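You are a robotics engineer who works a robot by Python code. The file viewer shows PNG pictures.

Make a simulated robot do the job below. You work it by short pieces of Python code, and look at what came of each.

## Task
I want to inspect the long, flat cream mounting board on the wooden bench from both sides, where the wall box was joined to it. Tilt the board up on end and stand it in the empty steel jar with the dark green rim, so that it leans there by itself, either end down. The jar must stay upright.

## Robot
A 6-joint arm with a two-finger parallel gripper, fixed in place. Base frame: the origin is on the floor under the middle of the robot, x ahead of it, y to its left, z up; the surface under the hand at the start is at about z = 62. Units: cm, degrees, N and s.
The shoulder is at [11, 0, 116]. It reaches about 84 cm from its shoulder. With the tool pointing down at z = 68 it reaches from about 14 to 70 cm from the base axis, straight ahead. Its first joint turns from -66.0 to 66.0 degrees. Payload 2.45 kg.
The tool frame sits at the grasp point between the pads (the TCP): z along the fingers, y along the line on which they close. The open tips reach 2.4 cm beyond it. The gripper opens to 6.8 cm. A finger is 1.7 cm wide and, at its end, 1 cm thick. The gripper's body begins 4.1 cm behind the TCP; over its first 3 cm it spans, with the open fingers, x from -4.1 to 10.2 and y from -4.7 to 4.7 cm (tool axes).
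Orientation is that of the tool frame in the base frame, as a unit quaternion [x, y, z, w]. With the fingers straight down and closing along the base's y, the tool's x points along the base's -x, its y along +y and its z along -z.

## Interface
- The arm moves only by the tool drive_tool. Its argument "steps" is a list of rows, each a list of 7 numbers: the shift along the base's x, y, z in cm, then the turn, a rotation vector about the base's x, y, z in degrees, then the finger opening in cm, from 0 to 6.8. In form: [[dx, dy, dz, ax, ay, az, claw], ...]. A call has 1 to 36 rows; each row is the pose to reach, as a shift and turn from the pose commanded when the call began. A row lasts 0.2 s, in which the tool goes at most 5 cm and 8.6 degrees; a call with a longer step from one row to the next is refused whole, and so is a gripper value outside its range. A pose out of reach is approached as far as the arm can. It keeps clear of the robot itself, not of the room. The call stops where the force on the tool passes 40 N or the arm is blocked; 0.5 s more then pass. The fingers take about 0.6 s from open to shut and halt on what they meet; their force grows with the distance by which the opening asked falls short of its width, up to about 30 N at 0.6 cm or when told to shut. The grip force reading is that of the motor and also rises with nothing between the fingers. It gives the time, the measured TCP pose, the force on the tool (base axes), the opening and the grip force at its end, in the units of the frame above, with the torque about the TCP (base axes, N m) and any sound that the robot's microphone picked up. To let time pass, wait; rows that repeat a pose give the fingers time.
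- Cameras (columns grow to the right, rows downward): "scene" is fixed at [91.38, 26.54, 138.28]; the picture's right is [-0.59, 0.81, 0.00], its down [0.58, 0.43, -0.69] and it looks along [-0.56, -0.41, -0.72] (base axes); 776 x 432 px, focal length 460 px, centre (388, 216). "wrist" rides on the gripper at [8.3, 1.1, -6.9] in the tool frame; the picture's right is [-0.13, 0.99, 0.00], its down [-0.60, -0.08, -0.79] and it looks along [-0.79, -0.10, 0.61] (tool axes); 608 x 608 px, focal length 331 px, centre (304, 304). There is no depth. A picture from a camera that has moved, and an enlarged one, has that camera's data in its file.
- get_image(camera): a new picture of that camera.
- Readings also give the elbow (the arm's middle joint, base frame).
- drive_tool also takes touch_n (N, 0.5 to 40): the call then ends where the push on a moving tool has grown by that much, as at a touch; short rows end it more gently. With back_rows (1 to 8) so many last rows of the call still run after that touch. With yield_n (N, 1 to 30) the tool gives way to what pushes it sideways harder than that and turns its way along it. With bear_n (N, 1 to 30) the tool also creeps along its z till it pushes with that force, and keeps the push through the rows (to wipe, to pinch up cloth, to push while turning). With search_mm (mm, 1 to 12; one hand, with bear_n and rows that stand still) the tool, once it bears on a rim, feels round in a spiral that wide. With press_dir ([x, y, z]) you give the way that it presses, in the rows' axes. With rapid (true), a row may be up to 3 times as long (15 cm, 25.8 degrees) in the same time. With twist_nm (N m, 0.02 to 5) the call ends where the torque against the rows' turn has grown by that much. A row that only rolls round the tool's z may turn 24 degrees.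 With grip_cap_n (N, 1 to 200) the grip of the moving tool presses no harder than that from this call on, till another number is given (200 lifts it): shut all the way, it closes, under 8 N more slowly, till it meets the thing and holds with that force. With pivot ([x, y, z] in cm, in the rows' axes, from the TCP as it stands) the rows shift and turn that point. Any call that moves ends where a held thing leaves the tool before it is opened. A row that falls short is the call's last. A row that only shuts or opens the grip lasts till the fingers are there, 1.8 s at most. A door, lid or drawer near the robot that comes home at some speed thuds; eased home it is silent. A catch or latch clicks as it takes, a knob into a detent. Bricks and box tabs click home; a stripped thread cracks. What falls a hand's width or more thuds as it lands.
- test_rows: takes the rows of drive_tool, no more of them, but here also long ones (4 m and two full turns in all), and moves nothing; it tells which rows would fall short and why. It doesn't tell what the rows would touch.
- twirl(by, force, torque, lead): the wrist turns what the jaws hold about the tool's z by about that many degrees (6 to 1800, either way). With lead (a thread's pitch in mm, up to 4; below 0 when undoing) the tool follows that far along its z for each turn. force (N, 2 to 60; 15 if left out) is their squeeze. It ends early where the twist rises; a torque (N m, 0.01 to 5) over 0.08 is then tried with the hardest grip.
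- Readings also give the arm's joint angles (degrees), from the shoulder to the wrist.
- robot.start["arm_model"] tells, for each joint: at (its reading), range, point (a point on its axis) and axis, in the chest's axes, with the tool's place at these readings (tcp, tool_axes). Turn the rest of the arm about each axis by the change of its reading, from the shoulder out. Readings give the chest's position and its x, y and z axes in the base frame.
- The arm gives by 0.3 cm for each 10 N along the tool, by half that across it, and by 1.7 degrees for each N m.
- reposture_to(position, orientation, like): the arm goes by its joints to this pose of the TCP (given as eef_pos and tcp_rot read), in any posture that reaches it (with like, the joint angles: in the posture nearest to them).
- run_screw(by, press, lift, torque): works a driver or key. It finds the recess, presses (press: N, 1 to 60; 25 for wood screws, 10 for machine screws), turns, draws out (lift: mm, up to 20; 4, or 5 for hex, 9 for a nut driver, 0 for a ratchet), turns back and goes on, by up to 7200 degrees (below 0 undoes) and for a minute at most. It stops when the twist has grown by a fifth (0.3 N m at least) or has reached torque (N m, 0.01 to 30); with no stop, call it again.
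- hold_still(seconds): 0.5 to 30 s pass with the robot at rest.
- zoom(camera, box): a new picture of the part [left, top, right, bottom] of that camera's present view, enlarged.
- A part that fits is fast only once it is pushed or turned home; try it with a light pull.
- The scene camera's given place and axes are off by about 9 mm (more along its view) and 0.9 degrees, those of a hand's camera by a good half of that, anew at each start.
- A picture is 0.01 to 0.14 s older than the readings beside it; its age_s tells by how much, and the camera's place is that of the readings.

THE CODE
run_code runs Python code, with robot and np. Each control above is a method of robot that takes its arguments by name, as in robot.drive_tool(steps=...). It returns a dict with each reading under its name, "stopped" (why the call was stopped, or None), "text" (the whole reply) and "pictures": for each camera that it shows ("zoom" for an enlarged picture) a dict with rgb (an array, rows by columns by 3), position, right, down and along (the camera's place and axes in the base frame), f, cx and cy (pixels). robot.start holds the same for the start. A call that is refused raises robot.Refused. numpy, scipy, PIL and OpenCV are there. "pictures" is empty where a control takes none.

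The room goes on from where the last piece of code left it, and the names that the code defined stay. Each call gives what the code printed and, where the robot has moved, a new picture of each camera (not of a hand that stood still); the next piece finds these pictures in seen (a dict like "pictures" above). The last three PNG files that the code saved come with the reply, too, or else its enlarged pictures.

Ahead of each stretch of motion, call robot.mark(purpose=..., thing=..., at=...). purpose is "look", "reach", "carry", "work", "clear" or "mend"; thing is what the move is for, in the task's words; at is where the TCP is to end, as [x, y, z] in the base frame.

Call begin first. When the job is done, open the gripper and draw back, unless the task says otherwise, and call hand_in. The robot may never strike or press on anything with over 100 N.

Request:
begin()

```text
The code runs in /workdir/runs/start0.
time_s: 0.0
eef_pos: [40.66, -26.66, 104.11]
tcp_rot: [0.001, 1.0, 0.0, 0.001]
wrist_force: [-1.0, 0.8, 0.5]
moment: [-0.01, 0.03, 0.04]
grip_width: 6.83
grasp_force: 0.0
joint angles: [42.0, 20.9, 0.0, 115.1, 0.0, 43.9, -42.0]
elbow: [21.33, -9.38, 144.33]
chest position: [11.02, -0.0, 116.03]
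chest axes: [[1.0, 0.0, 0.0], [0.0, 1.0, 0.0], [0.0, 0.0, 1.0]]
at 0 s; pictures: scene, wrist
```

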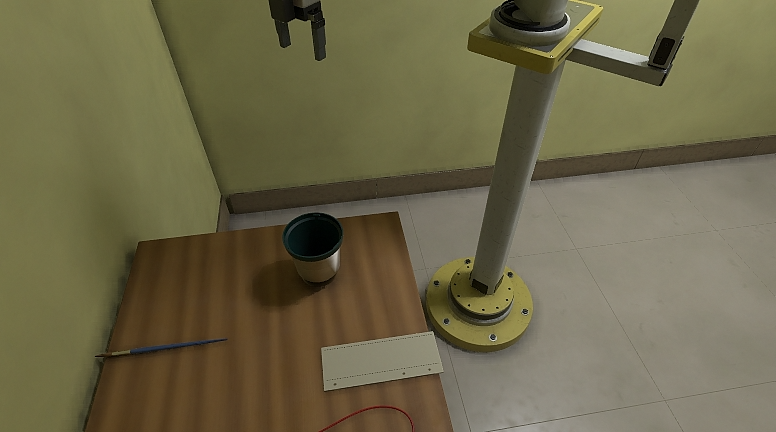

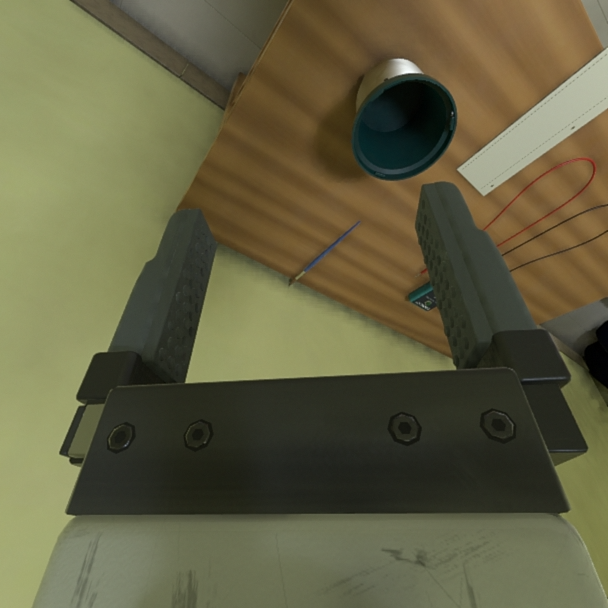

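```python
import json
from PIL import Image
s=robot.start
print({k:(v if k not in('pictures',) else None) for k,v in s.items()})
for c,p in s['pictures'].items():
    print(c,{k:v for k,v in p.items() if k!='rgb'})
z1=robot.zoom(camera='scene',box=[300,300,470,420])
z2=robot.zoom(camera='scene',box=[260,195,370,300])
z3=robot.zoom(camera='wrist',box=[330,0,608,278])
for z in (z1,z2,z3):
    print({k:v for k,v in z['pictures']['zoom'].items() if k!='rgb'}, z['pictures']['zoom']['rgb'].shape)
```

```text
{'stopped': None, 'text': 'time_s: 0.0\neef_pos: [40.66, -26.66, 104.11]\ntcp_rot: [0.001, 1.0, 0.0, 0.001]\nwrist_force: [-1.0, 0.8, 0.5]\nmoment: [-0.01, 0.03, 0.04]\ngrip_width: 6.83\ngrasp_force: 0.0\njoint angles: [42.0, 20.9, 0.0, 115.1, 0.0, 43.9, -42.0]\nelbow: [21.33, -9.38, 144.33]\nchest position: [11.02, -0.0, 116.03]\nchest axes: [[1.0, 0.0, 0.0], [0.0, 1.0, 0.0], [0.0, 0.0, 1.0]]', 'time_s': 0.0, 'eef_pos': [40.66, -26.66, 104.11], 'tcp_rot': [0.001, 1.0, 0.0, 0.001], 'wrist_force': [-1.0, 0.8, 0.5], 'moment': [-0.01, 0.03, 0.04], 'grip_width': 6.83, 'grasp_force': 0.0, 'joint angles': [42.0, 20.9, 0.0, 115.1, 0.0, 43.9, -42.0], 'elbow': [21.33, -9.38, 144.33], 'chest position': [11.02, -0.0, 116.03], 'chest axes': [[1.0, 0.0, 0.0], [0.0, 1.0, 0.0], [0.0, 0.0, 1.0]], 'pictures': None, 'arm_model': {'at': [41.99, 20.91, 0.0, 115.1, -0.01, 43.95, -41.98], 'range': [[-64.0, 64.0], [-18.0, 155.0], [0.0, 0.0], [2.0, 147.0], [-164.0, 164.0], [-115.0, 115.0], [-172.0, 172.0]], 'point': [[0.0, 0.0, -11.8], [0.0, 0.0, 0.0], [2.52, -2.27, 8.88], [10.39, -9.35, 28.57], [17.59, -15.84, 22.66], [29.64, -26.68, 5.87], [29.65, -26.68, -0.73]], 'axis': [[0.0, 0.0, -1.0], [0.669, 0.7433, 0.0], [0.0, 0.0, 0.0], [0.669, 0.7433, 0.0], [0.5163, -0.4647, -0.7194], [0.6689, 0.7433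, -0.0001], [0.0006, -0.0006, -1.0]], 'slides': [False, False, False, False, False, False, False], 'tcp': [29.65, -26.69, -11.83], 'tool_axes': [[-1.0, 0.0, -0.0006], [0.0, 1.0, -0.0006], [0.0006, -0.0006, -1.0]]}}
scene {'position': array([ 91.38,  26.54, 138.28]), 'right': array([-0.5897,  0.8077,  0.    ]), 'down': array([ 0.5823,  0.4251, -0.6929]), 'along': array([-0.5596, -0.4086, -0.721 ]), 'f': 460.2, 'cx': 388.0, 'cy': 216.0, 'age_s': 0.026}
wrist {'position': array([ 32.32, -25.54, 111.01]), 'right': array([ 1.274e-01,  9.918e-01, -9.000e-04]), 'down': array([ 0.6036, -0.0768,  0.7936]), 'along': array([ 0.7871, -0.1017, -0.6084]), 'f': 331.2, 'cx': 304.0, 'cy': 304.0, 'age_s': 0.039}
{'position': array([ 91.38,  26.54, 138.28]), 'right': array([-0.5897,  0.8077,  0.    ]), 'down': array([ 0.5823,  0.4251, -0.6929]), 'along': array([-0.5596, -0.4086, -0.721 ]), 'f': 1656.6, 'cx': 398.8, 'cy': -302.4, 'age_s': 0.026} (432, 776, 3)
{'position': array([ 91.38,  26.54, 138.28]), 'right': array([-0.5897,  0.8077,  0.    ]), 'down': array([ 0.5823,  0.4251, -0.6929]), 'along': array([-0.5596, -0.4086, -0.721 ]), 'f': 1893.3, 'cx': 688.3, 'cy': 86.4, 'age_s': 0.026} (432, 776, 3)
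{'position': array([ 32.32, -25.54, 111.01]), 'right': array([ 1.274e-01,  9.918e-01, -9.000e-04]), 'down': array([ 0.6036, -0.0768,  0.7936]), 'along': array([ 0.7871, -0.1017, -0.6084]), 'f': 724.3, 'cx': -56.9, 'cy': 664.9, 'age_s': 0.039} (608, 608, 3)
at 0 s; pictures: 002_zoom.png, 003_zoom.png, 004_zoom.png
```

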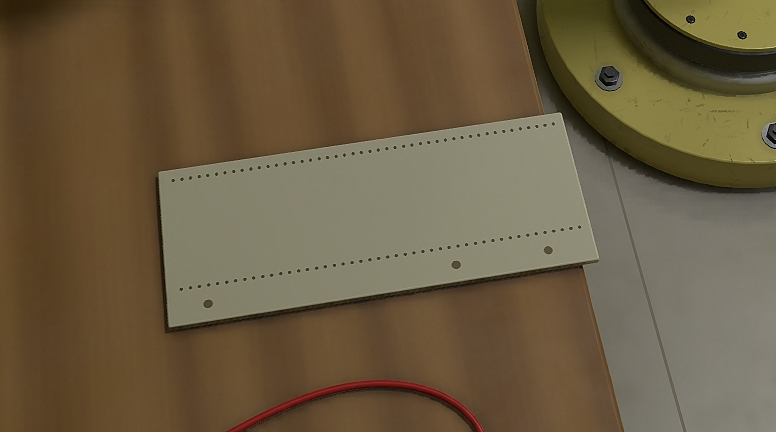

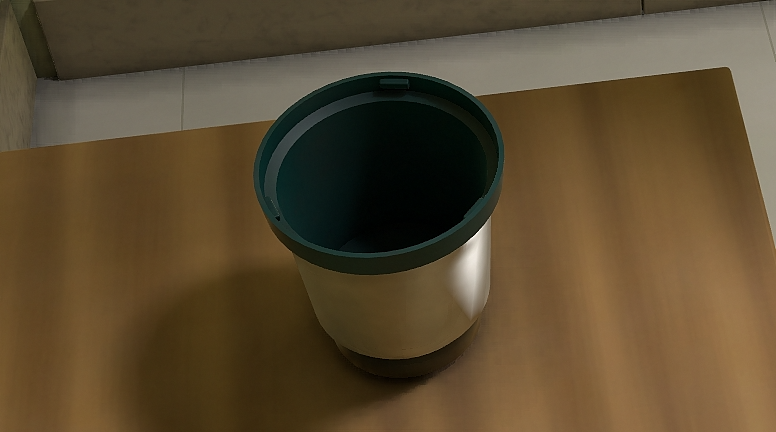

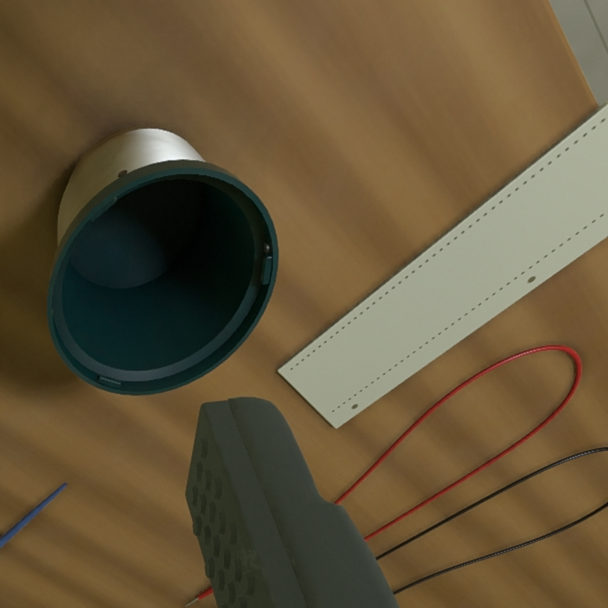

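```python
def ray(p,u,v):
    d=p['along']+p['right']*(u-p['cx'])/p['f']+p['down']*(v-p['cy'])/p['f']
    return np.array(p['position'],float),d/np.linalg.norm(d)
def onz(p,u,v,z):
    o,d=ray(p,u,v); return o+d*(z-o[2])/d[2]
def tri(*rs):
    A=np.zeros((3,3));b=np.zeros(3)
    for o,d in rs:
        M=np.eye(3)-np.outer(d,d);A+=M;b+=M@o
    x=np.linalg.solve(A,b)
    return x,[float(np.linalg.norm(np.cross(x-o,d))) for o,d in rs]
def proj(p,X):
    r=np.array(X,float)-p['position']
    return np.stack([p['cx']+p['f']*(r@p['right'])/(r@p['along']),p['cy']+p['f']*(r@p['down'])/(r@p['along'])],-1)
np.set_printoptions(precision=2,suppress=True)
Z1,Z2,Z3=[z['pictures']['zoom'] for z in (z1,z2,z3)]
S0=s['pictures']['scene'];W0=s['pictures']['wrist']
for a,b in [((159,172),(278,371)),((169,327),(336,428)),((208,303.5),(354.5,406)),((456,264.5),(531.5,280))]:
    print(tri(ray(Z1,*a),ray(Z3,*b)))
print('brush',tri(ray(S0,227,339.5),ray(W0,360,221)))
print('corner',tri(ray(S0,139,242),ray(W0,177,208)))
for z in (61,62,63):
    P=[onz(Z1,*a,z) for a in [(159,172),(169,327),(598.5,259),(560,113)]]
    print(z,np.array(P),[np.linalg.norm(P[i]-P[(i+1)%4]) for i in range(4)])
    print(' edge',[onz(Z1,*a,z) for a in [(517,0),(543,113),(583,266),(624,431)]])
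za=robot.zoom(camera='scene',box=[405,320,465,385])
zb=robot.zoom(camera='scene',box=[305,340,365,400])
zc=robot.zoom(camera='wrist',box=[340,50,470,190])
```

```text
(array([65.01, -5.97, 61.86]), [1.3145055544775757, 1.3145055544775968])
(array([70.61, -0.32, 61.81]), [1.326176842599888, 1.3261768425998854])
(array([68.68,  0.43, 61.91]), [1.3267999710087928, 1.326799971008781])
(array([60.16,  8.73, 62.18]), [1.3053450361706895, 1.305345036170677])
brush (array([ 74.01, -21.23,  61.16]), [1.320600945206577, 1.3206009452065723])
corner (array([ 69.2 , -56.44,  58.76]), [2.188371123030756, 2.1883711230307443])
61 [[65.54 -7.4  61.  ]
 [71.24 -1.66 61.  ]
 [56.34 13.02 61.  ]
 [50.7   7.24 61.  ]] [np.float64(8.09070326749177), np.float64(20.913073656575904), np.float64(8.075619466158578), np.float64(20.843017220724533)]
 edge [array([46.21,  1.61, 61.  ]), array([51.22,  6.53, 61.  ]), array([57.09, 12.6 , 61.  ]), array([62.66, 18.22, 61.  ])]
62 [[65.87 -6.96 62.  ]
 [71.5  -1.29 62.  ]
 [56.8  13.2  62.  ]
 [51.23  7.49 62.  ]] [np.float64(7.986009902229199), np.float64(20.64245934942559), np.float64(7.971121284660668), np.float64(20.573309440953256)]
 edge [array([46.79,  1.93, 62.  ]), array([51.74,  6.79, 62.  ]), array([57.54, 12.78, 62.  ]), array([63.03, 18.33, 62.  ])]
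63 [[66.2  -6.52 63.  ]
 [71.76 -0.93 63.  ]
 [57.25 13.37 63.  ]
 [51.75  7.74 63.  ]] [np.float64(7.881316536966624), np.float64(20.37184504227529), np.float64(7.866623103162747), np.float64(20.303601661181975)]
 edge [array([47.38,  2.26, 63.  ]), array([52.26,  7.05, 63.  ]), array([57.98, 12.96, 63.  ]), array([63.4 , 18.44, 63.  ])]
at 0 s; pictures: 005_zoom.png, 006_zoom.png, 007_zoom.png
```

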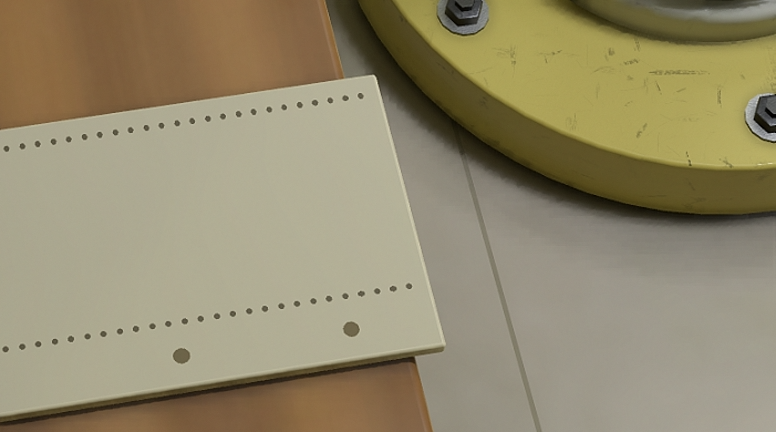

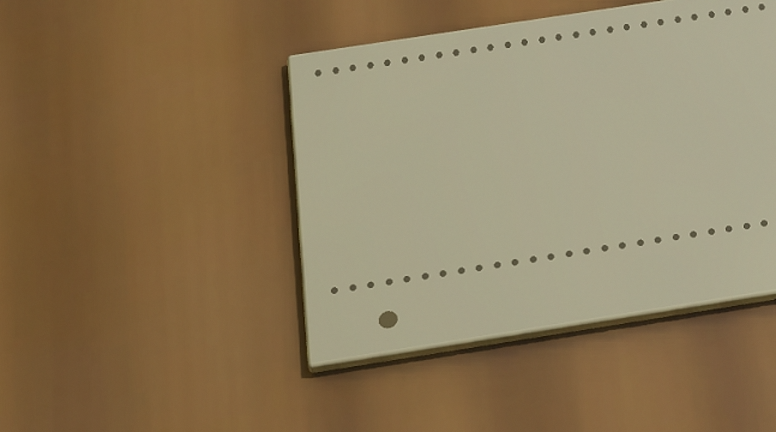

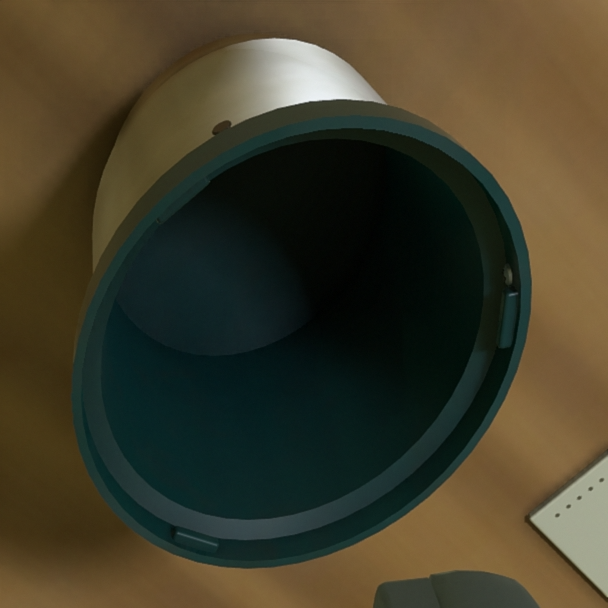

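```python
from scipy.spatial.transform import Rotation as R, Slerp
from scipy.optimize import least_squares
am=s['arm_model'];CH=np.array(s['chest position'])
def fk(q,allp=False):
    T=np.eye(4);pts=[]
    for i in range(7):
        ax=np.array(am['axis'][i]);p=np.array(am['point'][i])
        pts.append(T[:3,:3]@p+T[:3,3]+CH)
        if np.linalg.norm(ax)<.5: continue
        Rm=R.from_rotvec(ax/np.linalg.norm(ax)*np.radians(q[i]-am['at'][i])).as_matrix()
        M=np.eye(4);M[:3,:3]=Rm;M[:3,3]=p-Rm@p;T=T@M
    P=T[:3,:3]@np.array(am['tcp'])+T[:3,3]+CH;Rt=T[:3,:3]@np.array(am['tool_axes']).T
    return (P,Rt,np.array(pts)) if allp else (P,Rt)
idx=[0,1,3,4,5,6];rg=np.array(am['range'])[idx]
def ik(P,Rt,q0):
    def full(x):
        q=np.zeros(7);q[idx]=x;return q
    def f(x):
        p,r=fk(full(x));return np.r_[p-P,20*R.from_matrix(r@Rt.T).as_rotvec()]
    o=least_squares(f,np.clip(np.array(q0,float)[idx],rg[:,0]+.01,rg[:,1]-.01),bounds=(rg[:,0],rg[:,1]))
    return full(o.x),np.linalg.norm(o.fun)
def ori(psi,pitch,sg):
    a=np.array([np.cos(np.radians(psi)),np.sin(np.radians(psi)),0]);Z=np.array([0,0,1.]);t=np.radians(pitch)
    z=a*np.cos(t)-Z*np.sin(t);y=sg*(a*np.sin(t)+Z*np.cos(t));return np.c_[np.cross(y,z),y,z]
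q0=s['joint angles']
for sg in (1,-1):
  for psi in (-45,-35,-25):
    q=q0
    for pitch in (90,60,30,10,5,0):
        q,e=ik(np.array([51.3,13.5,62.2]),ori(psi,pitch,sg),q)
        print(sg,psi,pitch,q,round(e,2))
```

```text
1 -45 90 [-18.51  91.06   0.    75.35  -0.01  13.6  153.53] 0.0
1 -45 60 [-20.02  92.75   0.    70.91 -23.35  16.25 172.  ] 8.76
1 -45 30 [-31.63 129.73   0.     2.   -46.82  67.33 172.  ] 15.35
1 -45 10 [-36.6  131.71   0.     2.   -63.12  75.98 172.  ] 18.82
1 -45 5 [-38.05 132.58   0.     2.   -67.92  78.84 172.  ] 19.58
1 -45 0 [-39.51 133.67   0.     2.   -73.09  81.98 172.  ] 20.27
1 -35 90 [-18.51  91.06   0.    75.34  -0.01  13.61 143.53] 0.0
1 -35 60 [-20.79  92.76   0.    71.39 -31.51  14.77 172.  ] 8.16
1 -35 30 [-32.44 130.9    0.     2.   -50.37  62.64 172.  ] 15.13
1 -35 10 [-36.73 132.51   0.     2.   -65.23  70.46 172.  ] 18.85
1 -35 5 [-38.07 133.24   0.     2.   -69.67  73.21 172.  ] 19.72
1 -35 0 [-39.47 134.18   0.     2.   -74.5   76.28 172.  ] 20.54
1 -25 90 [-18.51  91.06   0.    75.34  -0.01  13.61 133.52] 0.0
1 -25 60 [-21.08  92.54   0.    72.57 -40.    12.26 172.  ] 7.69
1 -25 30 [-32.92 132.19   0.     2.   -54.27  57.37 172.  ] 15.21
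1 -25 10 [-36.56 133.37   0.     2.   -67.58  64.43 172.  ] 19.1
1 -25 5 [-37.78 133.94   0.     2.   -71.61  67.08 172.  ] 20.07
1 -25 0 [-39.12 134.7    0.     2.   -76.03  70.11 172.  ] 21.0
-1 -45 90 [-18.53  91.06   0.    75.32  -0.01  13.62 -26.46] 0.0
-1 -45 60 [-30.16  93.86   0.    77.58 -89.73  28.91  72.68] 0.0
-1 -45 30 [-39.59 106.29   0.    64.01 -89.75  59.56  78.78] 0.0
-1 -45 10 [-42.75 120.55   0.    43.4  -89.38  79.77  73.69] 0.0
-1 -45 5 [-43.05 125.76   0.    34.98 -90.19  84.64  70.66] 0.0
-1 -45 0 [-43.15 133.7    0.    21.24 -91.68  89.22  64.95] 0.0
-1 -35 90 [-18.53  91.06   0.    75.33  -0.01  13.62 -36.46] 0.0
-1 -35 60 [ -29.38   93.28    0.     80.71 -105.42   27.88   78.35] 0.0
-1 -35 30 [ -38.82  105.12    0.     70.04 -103.41   58.76   84.56] 0.0
-1 -35 10 [ -42.12  117.92    0.     52.73 -101.1    78.05   80.68] 0.0
-1 -35 5 [ -42.45  122.05    0.     46.39 -101.33   82.6    78.63] 0.0
-1 -35 0 [ -42.55  126.96    0.     38.47 -102.06   86.89   75.76] 0.0
-1 -25 90 [-18.53  91.06   0.    75.33  -0.01  13.62 -46.46] 0.0
-1 -25 60 [-28.13  92.86   0.    83.44  58.67 -27.92 -96.33] 0.0
-1 -25 30 [-37.14 104.47   0.    75.09  62.37 -59.79 -90.45] 0.0
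-1 -25 10 [-40.45 116.51   0.    59.76  66.09 -78.47 -93.46] 0.0
-1 -25 5 [-40.77 120.19   0.    54.32  66.31 -82.76 -95.05] 0.0
-1 -25 0 [-40.88 124.32   0.    47.87  66.08 -86.81 -97.13] 0.0
at 0 s; pictures: none, as the robot has not moved
```

```python
zd=robot.zoom(camera='scene',box=[250,0,350,72])
ze=robot.zoom(camera='scene',box=[410,240,550,360])
zf=robot.zoom(camera='wrist',box=[400,160,608,400])
```

```text
at 0 s; pictures: 008_zoom.png, 009_zoom.png, 010_zoom.png
```

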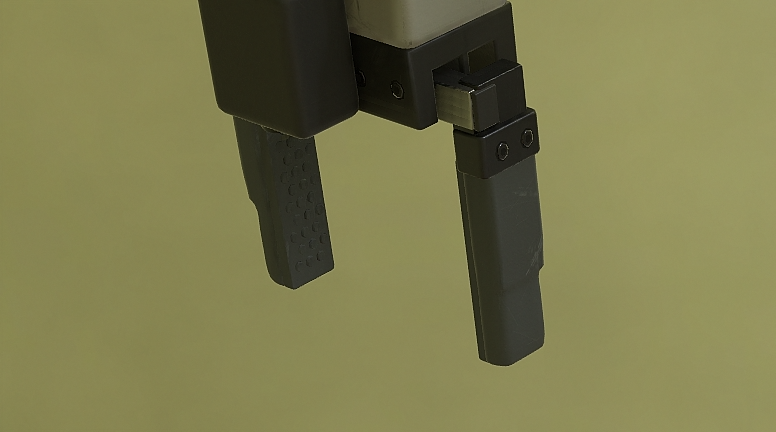

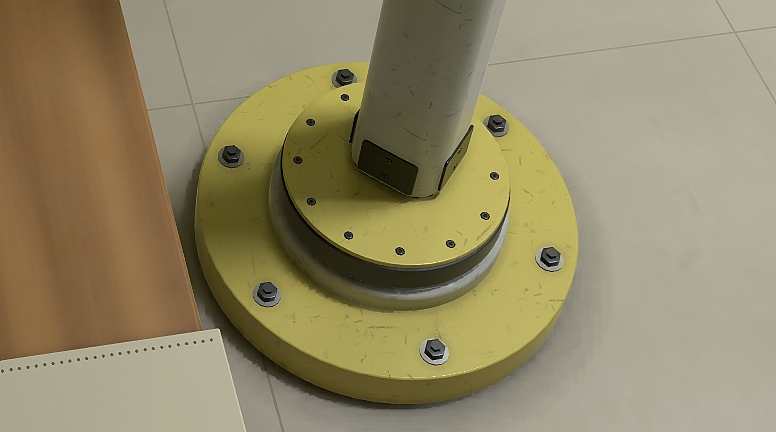

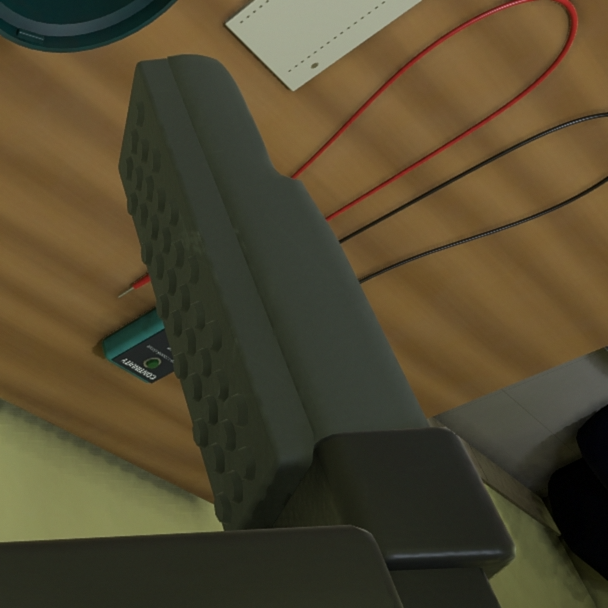

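```python
import cv2
from scipy.ndimage import map_coordinates, gaussian_filter
ZA,ZB,ZC,ZD,ZE,ZF=[z['pictures']['zoom'] for z in (za,zb,zc,zd,ze,zf)]
print('finger pred',proj(ZD,[[41.51,-30.07,101.71],[39.81,-30.07,101.71],[41.51,-23.25,101.71]]))
print('base pred',proj(ZE,[[0,0,0],[0,0,4],[0,0,10]]))
def corr(p,c,local=True):
    # c: 6 numbers in camera axes (shift cm, turn deg)
    M=np.c_[p['right'],p['down'],p['along']]
    M2=M@R.from_rotvec(np.radians(c[3:6])).as_matrix()
    o=dict(p);o['position']=p['position']+M@c[:3];o['right'],o['down'],o['along']=M2.T;return o
rimS=np.array([(254,176),(262,143),(290,107),(330,83),(385,72),(440,80),(480,103),(503,145),(497,178),(470,215),(425,244),(370,254),(320,248),(280,228),(260,200)],float)
rimW=np.array([(73,390),(85,325),(120,255),(180,188),(250,138),(335,116),(410,123),(480,167),(520,230),(531,295),(512,380),(460,463),(390,526),(320,558),(250,568),(180,556),(120,515),(85,455)],float)
for n,p,r in (('a',Z2,rimS),('b',ZC,rimW)):
    im=np.clip((p['rgb']/255.)**0.55*255,0,255).astype(np.uint8);im=cv2.resize(im,None,fx=2,fy=2,interpolation=cv2.INTER_CUBIC)
    e=cv2.fitEllipse((r*2).astype(np.float32));cv2.ellipse(im,e,(255,0,0),1)
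    Image.fromarray(im).save(f'rim_{n}.png')
```

```text
finger pred [[334.03 305.64]
 [376.42 282.78]
 [516.12 375.93]]
base pred [[389.29 234.52]
 [395.33 211.44]
 [404.81 175.19]]
at 0 s; pictures: rim_a.png, rim_b.png
```

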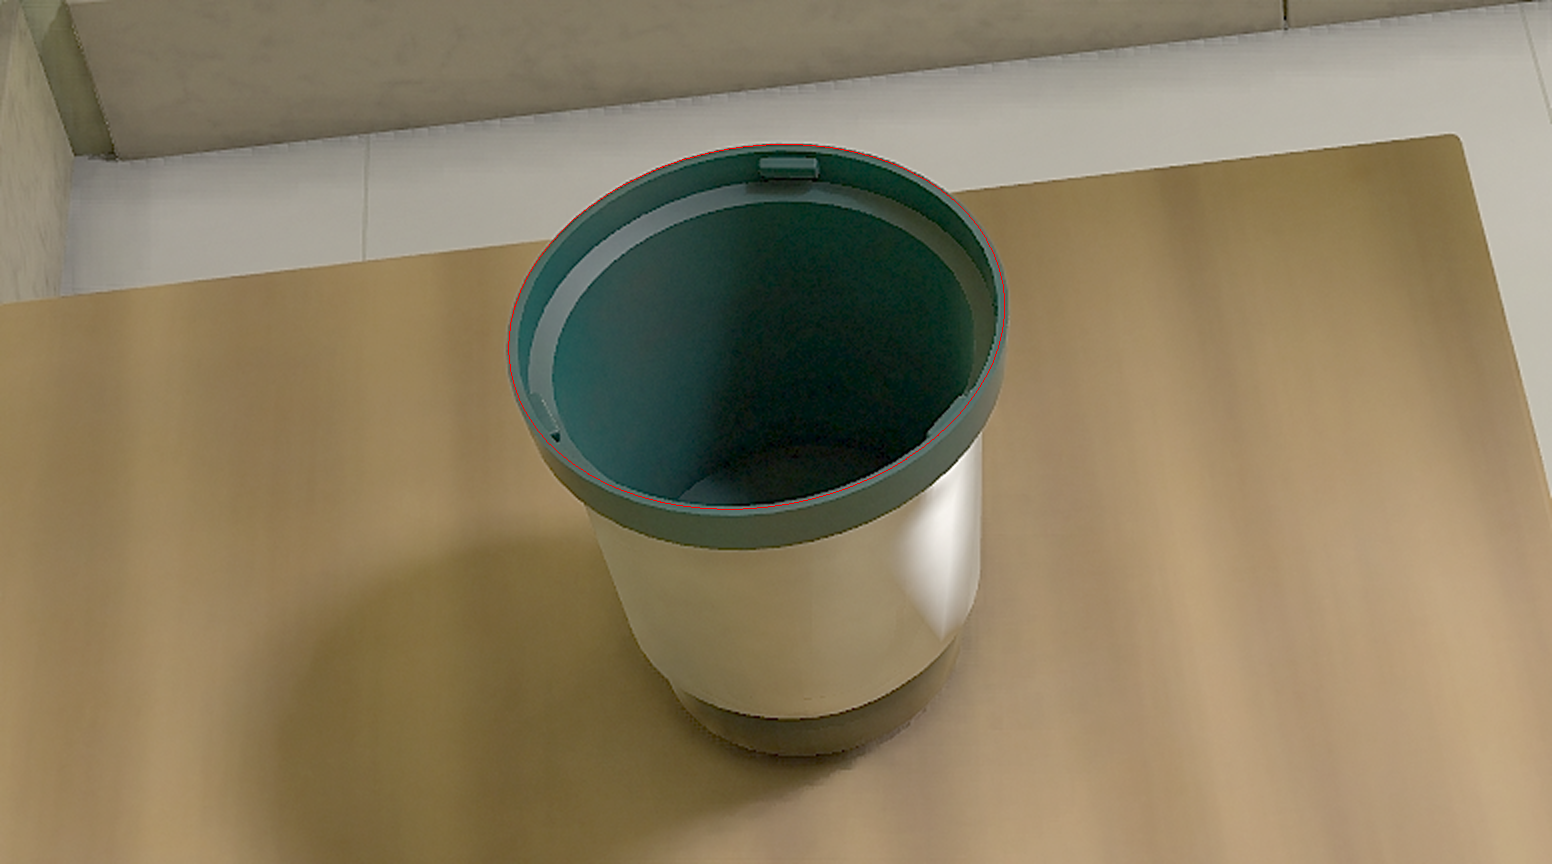

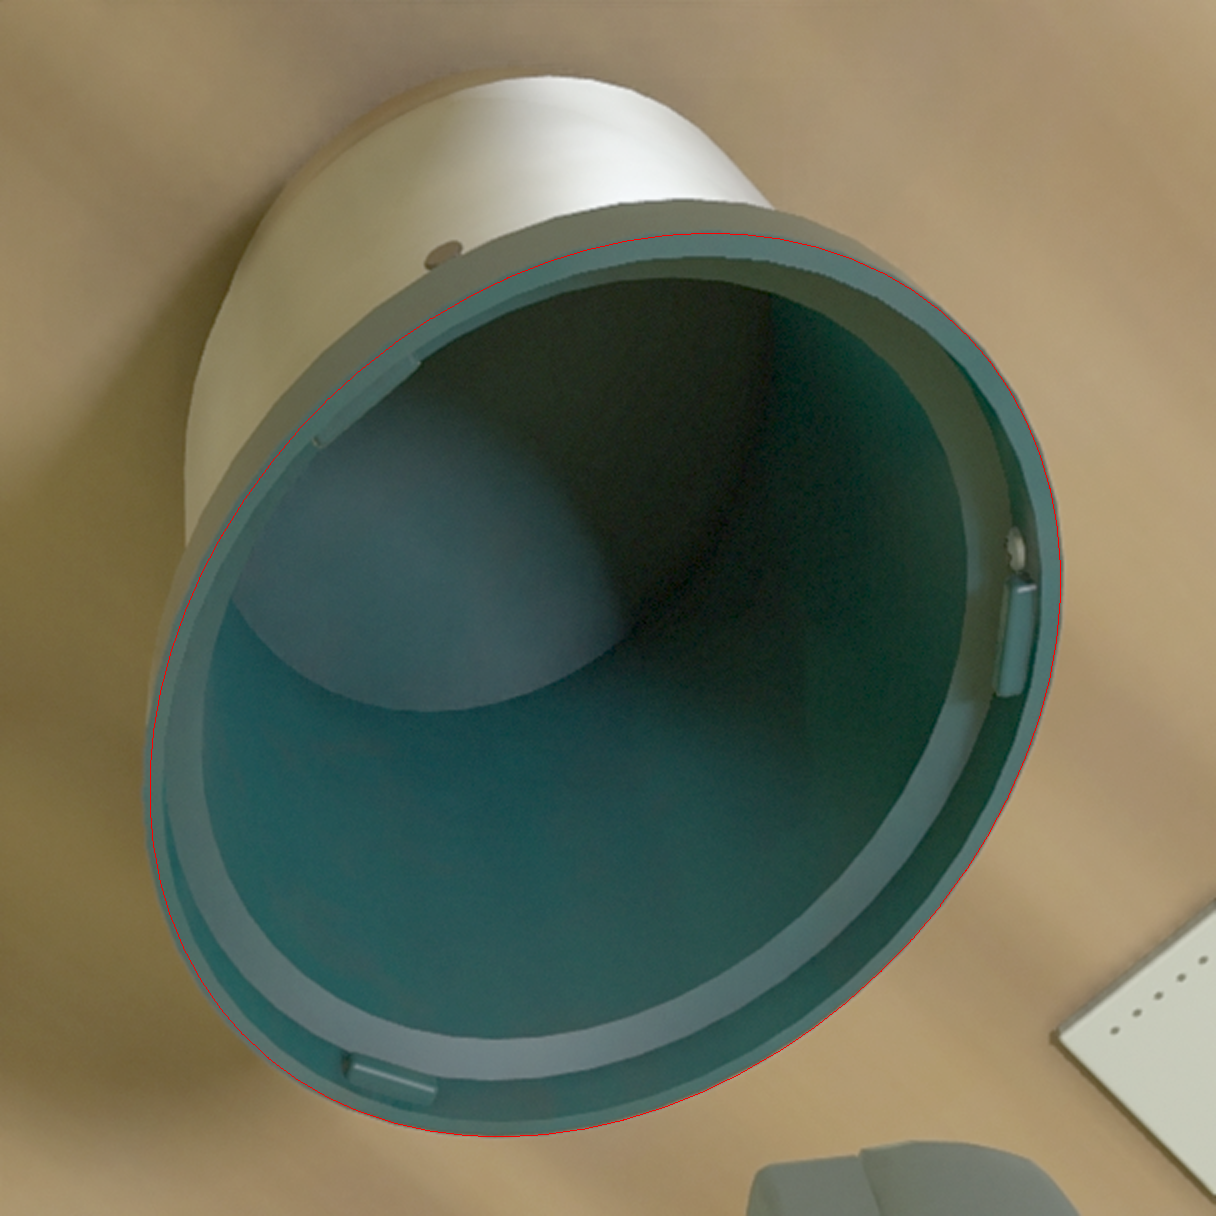

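```python
rimS=np.array([(508,352),(524,286),(580,213),(660,166),(770,143),(880,160),(960,206),(1008,295),(996,360),(945,435),(850,494),(740,515),(640,501),(560,458),(520,402)],float)/2
ledW=np.array([(203,730),(228,880),(300,975),(400,1028),(500,1038),(620,1015),(760,943),(880,820),(950,680),(967,570),(945,450),(880,355),(775,293),(670,277)],float)/2
ledS=np.array([(553,370),(575,305),(640,240),(720,208),(790,201),(870,215),(940,260)],float)/2
flW=np.array([(232,600),(280,660),(350,700),(430,711),(520,697),(600,660),(640,628),(720,535),(765,430),(775,340)],float)/2
flS=np.array([(680,497),(705,478),(760,455),(830,445),(890,457)],float)/2
baseS=np.array([(690,712),(740,745),(810,756),(870,744),(920,712)],float)/2
boltE=np.array([(231,156),(267,294),(434,352),(550,258),(496,126),(345,79)],float)
CAM={'s':0,'w':1}
pts={ 'c0':[('s',Z1,159,172),('w',Z3,278,371)], 'c1':[('s',Z1,169,326),('w',Z3,336,428)],
 'h0':[('s',Z1,208,303.5),('w',Z3,354.5,406)], 'h1':[('s',Z1,456,264.5),('w',Z3,531.5,280)],
 'brush':[('s',S0,227.5,339.5),('w',Z3,67,484)]}
known=[('s',ZD,(293,290),(41.51,-30.07,101.71)),('s',ZD,(334,268),(39.81,-30.07,101.71)),('s',ZD,(479,360),(41.51,-23.25,101.71))]
def circ(p,uv,c,z,r):
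    return np.array([np.linalg.norm(onz(p,u,v,z)[:2]-c)-r for u,v in uv])
ztop_prior=(62.3,0.6)
def solve():
    names=list(pts)
    X0=[tri(*[ray(p,u,v) for _,p,u,v in pts[n]])[0] for n in names]
    x0=np.r_[np.zeros(12),49,-22,74,5.5,73,4.6,64,4.4,4,4,62.3,np.ravel(X0)]
    def f(x):
        c={'s':x[:6],'w':x[6:12]};J=x[12:14];zr,rr,zl,rl,zf_,rf,rb,zb_,zt=x[14:23];X=x[23:].reshape(-1,3)
        r=[c['s']/[.6,.6,.9,.6,.6,.6],c['w']/[.3,.3,.45,.33,.33,.33],[(zt-ztop_prior[0])/ztop_prior[1]]]
        for n,P in zip(names,X):
            for k,p,u,v in pts[n]:
                r.append((proj(corr(p,c[k]),P)-[u,v])/p['f']/0.0012)
            if n[0] in 'chd': r.append([(P[2]-zt)/.03])
        for k,p,uv,P in known: r.append((proj(corr(p,c[k]),P)-uv)/p['f']*np.linalg.norm(P-p['position'])/0.12)
        cs=corr(Z2,c['s']);cw=corr(ZC,c['w'])
        r+= [circ(cs,rimS,J,zr,rr)/.1,circ(cw,rimW,J,zr,rr)/.08,circ(cs,ledS,J,zl,rl)/.1,circ(cw,ledW,J,zl,rl)/.08,circ(cs,flS,J,zf_,rf)/.2,circ(cw,flW,J,zf_,rf)/.12,circ(cs,baseS,J,zt-.3,rb)/.15]
        r.append(np.mean([onz(corr(ZE,c['s']),u,v,zb_)[:2] for u,v in boltE],0)/.3);r.append([(zb_-4)/1.5])
        return np.concatenate(r)
    o=least_squares(f,x0);x=o.x;sd=np.sqrt(np.diag(np.linalg.inv(o.jac.T@o.jac)))
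    print('cost',o.cost,'scene',x[:6],'wrist',x[6:12]);print('jar xy, zr,rr,zl,rl,zf,rf,rb,zbolt,ztop',x[12:23],'\nsd',sd[12:23])
    for n,P in zip(names,x[23:].reshape(-1,3)):print(n,P)
    return x
x=solve();cS,cW=x[:6],x[6:12];zt=x[22]
P=np.array([onz(corr(Z1,cS),*a,zt) for a in [(159,172),(169,326),(598.5,259),(560,113)]]);print(P,P.mean(0),[np.linalg.norm(P[i]-P[(i+1)%4]) for i in range(4)])
E=np.array([onz(corr(Z1,cS),*a,zt-.3) for a in [(517,0),(543,113),(583,266),(624,431)]]);print(E)
```

```text
cost 13.608262006942397 scene [ 0.45  0.12  0.84 -0.01  0.33  0.14] wrist [-0.42  0.36  1.09 -0.51 -0.35 -0.27]
jar xy, zr,rr,zl,rl,zf,rf,rb,zbolt,ztop [ 52.65 -17.87  73.53   5.61  72.37   4.81  64.15   4.15   3.65   4.75
  62.07] 
sd [0.22 0.21 0.28 0.04 0.29 0.05 0.39 0.1  0.09 0.87 0.37]
c0 [65.17 -6.28 62.07]
c1 [70.7  -0.71 62.07]
h0 [68.85  0.07 62.07]
h1 [60.56  8.44 62.08]
brush [ 73.82 -21.27  61.76]
[[65.18 -6.24 62.07]
 [70.74 -0.7  62.07]
 [56.29 13.75 62.07]
 [50.75  8.13 62.07]] [60.74  3.73 62.07] [np.float64(7.8540819737971805), np.float64(20.43522245905481), np.float64(7.891352289406413), np.float64(20.36879156849882)]
[[46.15  2.56 61.77]
 [51.1   7.35 61.77]
 [56.89 13.28 61.77]
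 [62.38 18.76 61.77]]
at 0 s; pictures: none, as the robot has not moved
```

```python
last=s
def pose(r=None):
    r=r or last;return np.array(r['eef_pos'],float),R.from_quat(r['tcp_rot'])
def rows_of(poses,grips,ref=None):
    p0,r0=ref or pose()
    return [[*map(float,p-p0),*map(float,np.degrees((r*r0.inv()).as_rotvec())),float(g)] for (p,r),g in zip(poses,grips)]
def ease(n): 
    t=np.arange(1,n+1)/n;return t*t*(3-2*t)
def bez(C,t):
    C=[np.array(c,float) for c in C]
    while len(C)>1:C=[a+(b-a)*t for a,b in zip(C,C[1:])]
    return C[0]
def chk(rows):
    a=np.vstack([np.zeros(7),rows]);rr=R.from_rotvec(np.radians(a[:,3:6]))
    print('max step',np.linalg.norm(np.diff(a[:,:3],axis=0),axis=1).max().round(2),np.degrees((rr[1:]*rr[:-1].inv()).magnitude()).max().round(2))
def go(rows,**k):
    global last
    last=robot.drive_tool(steps=rows,**k);print(last['text']);return last
u=np.array([-.708,.706,0]);PSI=-45
tgt=np.array([60.74,3.73,67.5])+0.8*u
p0,r0=pose();R1=R.from_matrix(ori(PSI,90,-1));sl=Slerp([0,1],R.concatenate([r0,R1]))
ts=ease(20)
rows=rows_of([(bez([p0,[tgt[0],tgt[1],88],tgt],t),sl(min(1,t/0.9))) for t in ts],[6.8-3.2*min(1,t/0.8) for t in ts])
chk(rows);t_=robot.test_rows(steps=rows);print(t_['text'])
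```

```text
max step 4.29 3.75
every row is in reach
at 0 s; pictures: scene, wrist
```

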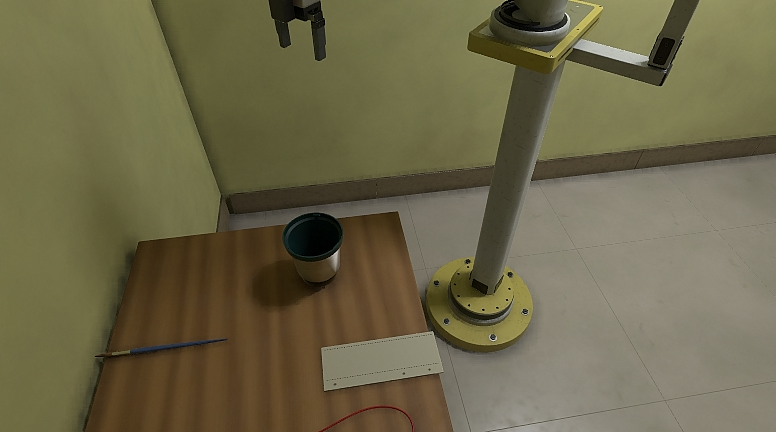

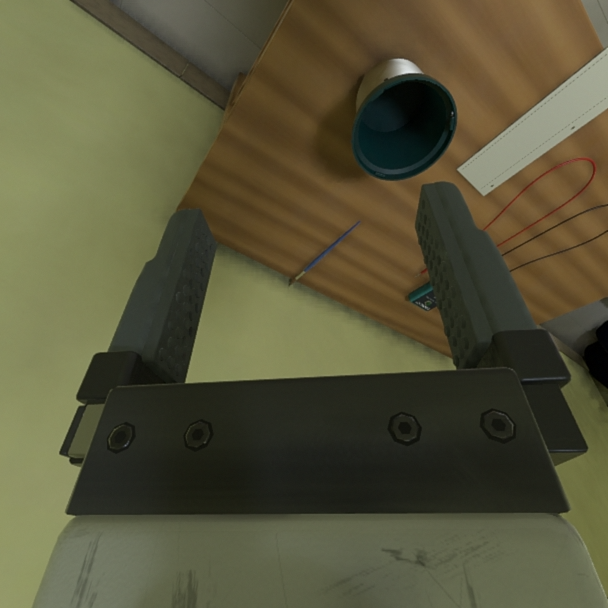

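```python
robot.mark(purpose='reach',thing='cream mounting board',at=[float(tgt[0]),float(tgt[1]),64.5])
go(rows)
```

```text
time_s: 4.5
eef_pos: [60.09, 4.28, 67.65]
tcp_rot: [-0.384, 0.924, -0.002, -0.001]
wrist_force: [-0.8, 0.6, 0.4]
moment: [0.01, 0.0, -0.03]
grip_width: 3.65
grasp_force: 0.0
joint angles: [-5.0, 86.8, 0.0, 67.3, -0.2, 25.9, -40.0]
elbow: [42.68, 2.5, 115.17]
joints allow a turn about the tool's z of: [210.0, -130.0]
chest position: [11.02, -0.0, 116.03]
chest axes: [[1.0, 0.0, 0.0], [0.0, 1.0, 0.0], [0.0, 0.0, 1.0]]
at 4 s; pictures: scene, wrist
```

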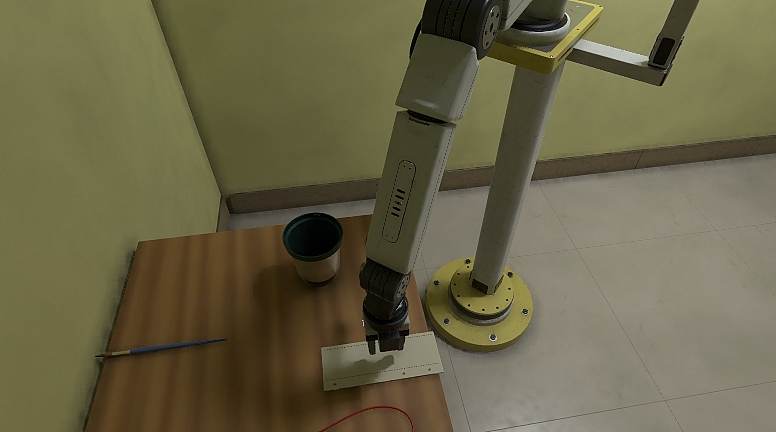

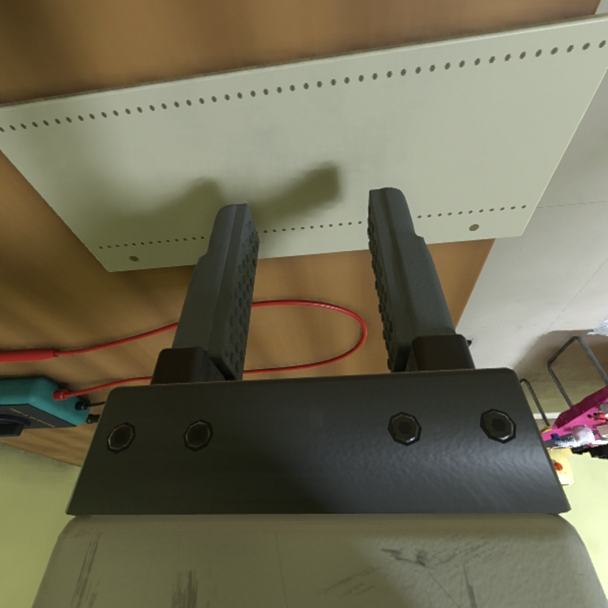

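```python
W1=seen['wrist'];S1=seen['scene'];pose1=pose()
pts['c1'].append(('w',W1,109,271.5));pts['h0'].append(('w',W1,134,258.5))
pts['c2']=[('s',Z1,598.5,259),('w',W1,522.5,235)];pts['h2']=[('s',Z1,548,250.3),('w',W1,473.7,227.5)]
x=solve();cS,cW=x[:6],x[6:12];zt=x[22]
P=np.array([onz(corr(Z1,cS),*a,zt) for a in [(159,172),(169,326),(598.5,259),(560,113)]]);print(P,P.mean(0),[np.linalg.norm(P[i]-P[(i+1)%4]) for i in range(4)])
print([onz(corr(W1,cW),*a,zt) for a in [(0,106),(300,60),(600,15),(607,68)]])
print([onz(corr(W1,cW),*a,zt-.3) for a in [(496,239),(456,330),(597,5)]])
zg=robot.zoom(camera='scene',box=[340,300,440,380])
zh=robot.zoom(camera='wrist',box=[190,150,430,390])
```

```text
cost 15.353723851125698 scene [0.35 0.31 0.58 0.02 0.36 0.38] wrist [-0.18  0.49  1.17 -0.71 -0.47 -0.07]
jar xy, zr,rr,zl,rl,zf,rf,rb,zbolt,ztop [ 52.95 -17.71  73.75   5.6   72.59   4.8   64.41   4.16   3.67   4.26
  62.37] 
sd [0.13 0.17 0.15 0.02 0.15 0.03 0.25 0.09 0.08 0.75 0.18]
c0 [65.53 -6.17 62.37]
c1 [71.07 -0.62 62.36]
h0 [69.24  0.15 62.37]
h1 [60.98  8.53 62.38]
brush [ 74.1  -21.17  62.08]
c2 [56.72 13.82 62.36]
h2 [57.84 11.65 62.37]
[[65.53 -6.14 62.37]
 [71.1  -0.62 62.37]
 [56.76 13.84 62.37]
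 [51.21  8.26 62.37]] [61.15  3.84 62.37] [np.float64(7.836254762960688), np.float64(20.370719622076898), np.float64(7.8687299334854535), np.float64(20.306188116690517)]
[array([64.56, -5.34, 62.37]), array([57.53,  1.73, 62.37]), array([51.78,  7.54, 62.37]), array([52.09,  9.14, 62.37])]
[array([57.66, 13.44, 62.07]), array([63.4 , 19.13, 62.07]), array([51.68,  7.44, 62.07])]
at 4 s; pictures: 015_zoom.png, 016_zoom.png
```

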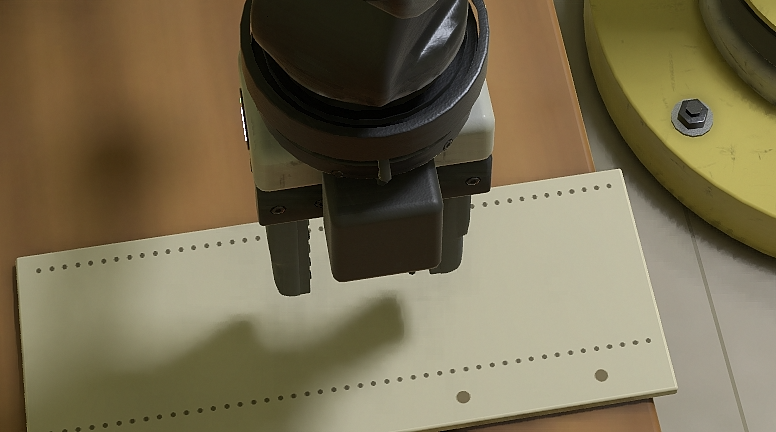

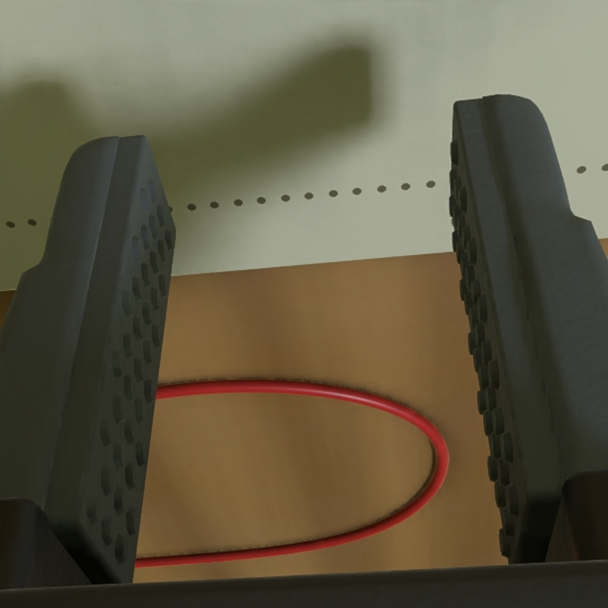

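```python
rows=[[.15,.12,-.5,0,0,0,3.6],[.3,.22,-1,0,0,0,3.6],[.33,.25,-1.5,0,0,0,3.6],[.33,.25,-2,0,0,0,3.6],[.33,.25,-2.35,0,0,0,3.6]]+[[.33,.25,-2.35-.18*i,0,0,0,3.6] for i in range(1,10)]
go(rows,touch_n=3)
```

```text
time_s: 6.9
eef_pos: [60.53, 4.57, 64.88]
tcp_rot: [-0.384, 0.924, -0.001, -0.001]
wrist_force: [0.0, -0.4, 0.1]
moment: [0.0, 0.01, 0.0]
grip_width: 3.65
grasp_force: 0.1
joint angles: [-5.2, 92.5, 0.0, 60.4, -0.2, 27.1, -39.7]
elbow: [42.45, 2.84, 111.84]
joints allow a turn about the tool's z of: [210.0, -130.0]
chest position: [11.02, -0.0, 116.03]
chest axes: [[1.0, 0.0, 0.0], [0.0, 1.0, 0.0], [0.0, 0.0, 1.0]]
stopped in row 10: the force on the tool changed by as much as was asked; the commanded pose now lies on the row's line, as far along as the tool got
at 7 s; pictures: scene, wrist
```

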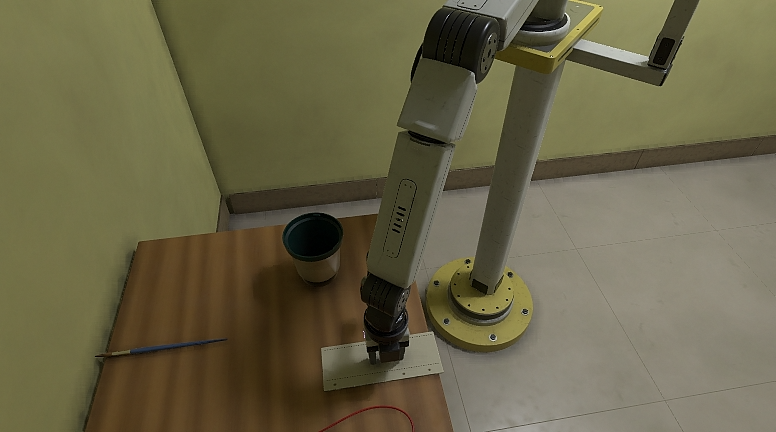

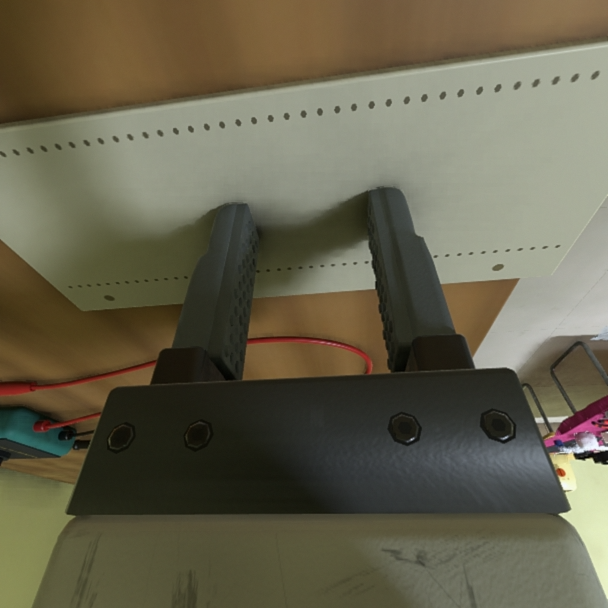

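```python
W2=seen['wrist'];pose2=pose()
u=np.array([-.705,.709,0])
end=pose()[0]+4*u
robot.mark(purpose='work',thing='cream mounting board',at=[float(v) for v in end])
rows=[[0,0,0,0,0,0,3.6]]*2+[[*map(float,4*t*u),0,0,0,3.6] for t in ease(11)]
go(rows,bear_n=6)
```

```text
time_s: 10.0
eef_pos: [57.86, 7.37, 64.79]
tcp_rot: [-0.384, 0.924, 0.0, 0.0]
wrist_force: [1.3, -2.1, 4.8]
moment: [0.01, 0.04, 0.02]
grip_width: 3.63
grasp_force: 0.1
joint angles: [-8.9, 90.0, 0.0, 67.6, 0.0, 22.4, -36.1]
elbow: [42.26, 4.64, 113.31]
joints allow a turn about the tool's z of: [210.0, -130.0]
chest position: [11.01, -0.0, 116.03]
chest axes: [[1.0, 0.0, 0.0001], [0.0, 1.0, 0.0], [-0.0001, 0.0, 1.0]]
at 10 s; pictures: scene, wrist
```

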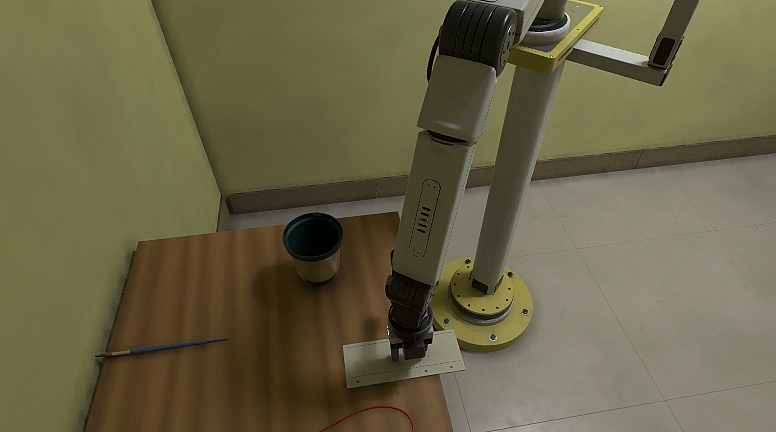

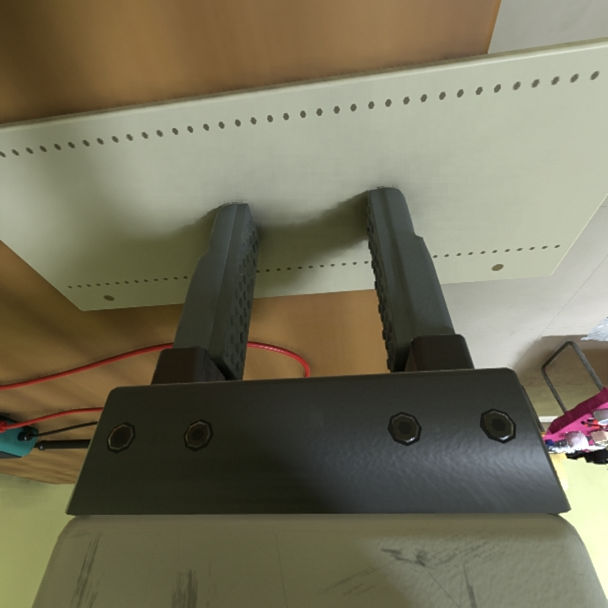

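```python
W3=seen['wrist'];pose3=pose()
pts['c1'].append(('w',W2,83,311));pts['h0'].append(('w',W2,109.3,297.5));pts['c2'].append(('w',W2,551.5,275));pts['h2'].append(('w',W2,497.5,267.3))
ztop_prior=(62.45,0.06)
x=solve();cS,cW=x[:6],x[6:12];zt=x[22]
zi=robot.zoom(camera='scene',box=[325,310,485,400]);ZI=zi['pictures']['zoom']
```

```text
cost 70.9557488483474 scene [ 0.25  0.1   1.   -0.    0.34  0.4 ] wrist [-0.19  0.12  0.83 -1.31 -0.54 -0.49]
jar xy, zr,rr,zl,rl,zf,rf,rb,zbolt,ztop [ 52.8  -17.9   73.78   5.6   72.61   4.81  64.45   4.19   3.65   4.47
  62.42] 
sd [0.12 0.15 0.07 0.02 0.09 0.03 0.21 0.1  0.08 0.69 0.06]
c0 [65.4  -6.4  62.43]
c1 [70.94 -0.82 62.43]
h0 [69.07 -0.08 62.43]
h1 [60.77  8.21 62.42]
brush [ 73.98 -21.32  62.38]
c2 [56.51 13.45 62.39]
h2 [57.6  11.3  62.42]
at 10 s; pictures: 021_zoom.png
```

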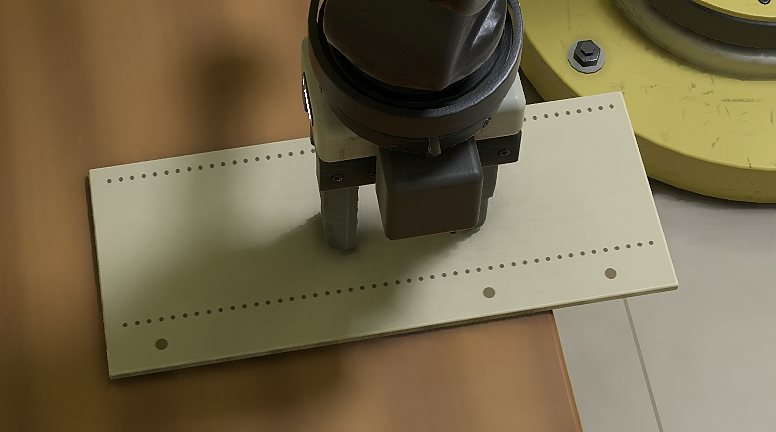

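```python
ZG,ZH=zg['pictures']['zoom'],zh['pictures']['zoom']
def toolpt(ps,v): return ps[0]+ps[1].apply(v)
print(proj(corr(ZH,cW),[toolpt(pose1,v) for v in [(.85,-1.825,2.4),(-.85,-1.825,2.4),(.85,1.825,2.4),(-.85,1.825,2.4)]]))
print(proj(ZH,[toolpt(pose1,v) for v in [(.85,-1.825,2.4),(-.85,-1.825,2.4),(.85,1.825,2.4),(-.85,1.825,2.4)]]))
print(proj(corr(ZI,cS),[toolpt(pose3,v) for v in [(-.85,-1.82,2.4),(-.85,-2.82,2.4)]]),proj(corr(ZG,cS),[toolpt(pose1,v) for v in [(-.85,-1.82,2.4),(-.85,-2.82,2.4)]]))
P=np.array([onz(corr(ZI,cS),*a,zt) for a in [(89.5,170),(110,376),(678,285),(622,92)]]);print(P,P.mean(0),[np.linalg.norm(P[i]-P[(i+1)%4]) for i in range(4)])
print('edge',onz(corr(ZI,cS),553,311,zt-.35),[onz(corr(W3,cW),*a,zt-.35) for a in [(488,54),(501,0)]])
```

```text
[[167.52 164.43]
 [196.6  258.48]
 [455.46 135.23]
 [452.17 235.98]]
[[153.76 209.21]
 [181.87 293.91]
 [418.24 181.7 ]
 [419.15 271.82]]
[[363.79 259.82]
 [336.45 264.17]] [[320.95 304.24]
 [289.19 309.16]]
[[62.78 -3.59 62.42]
 [68.4   1.96 62.42]
 [54.02 16.36 62.42]
 [48.46 10.85 62.42]] [58.41  6.4  62.42] [np.float64(7.893968110248776), np.float64(20.34489076266764), np.float64(7.8261759813484115), np.float64(20.34114081245322)]
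edge [57.29 13.17 62.07] [array([51.59,  7.59, 62.07]), array([50.94,  6.9 , 62.07])]
at 10 s; pictures: none, as the robot has not moved
```

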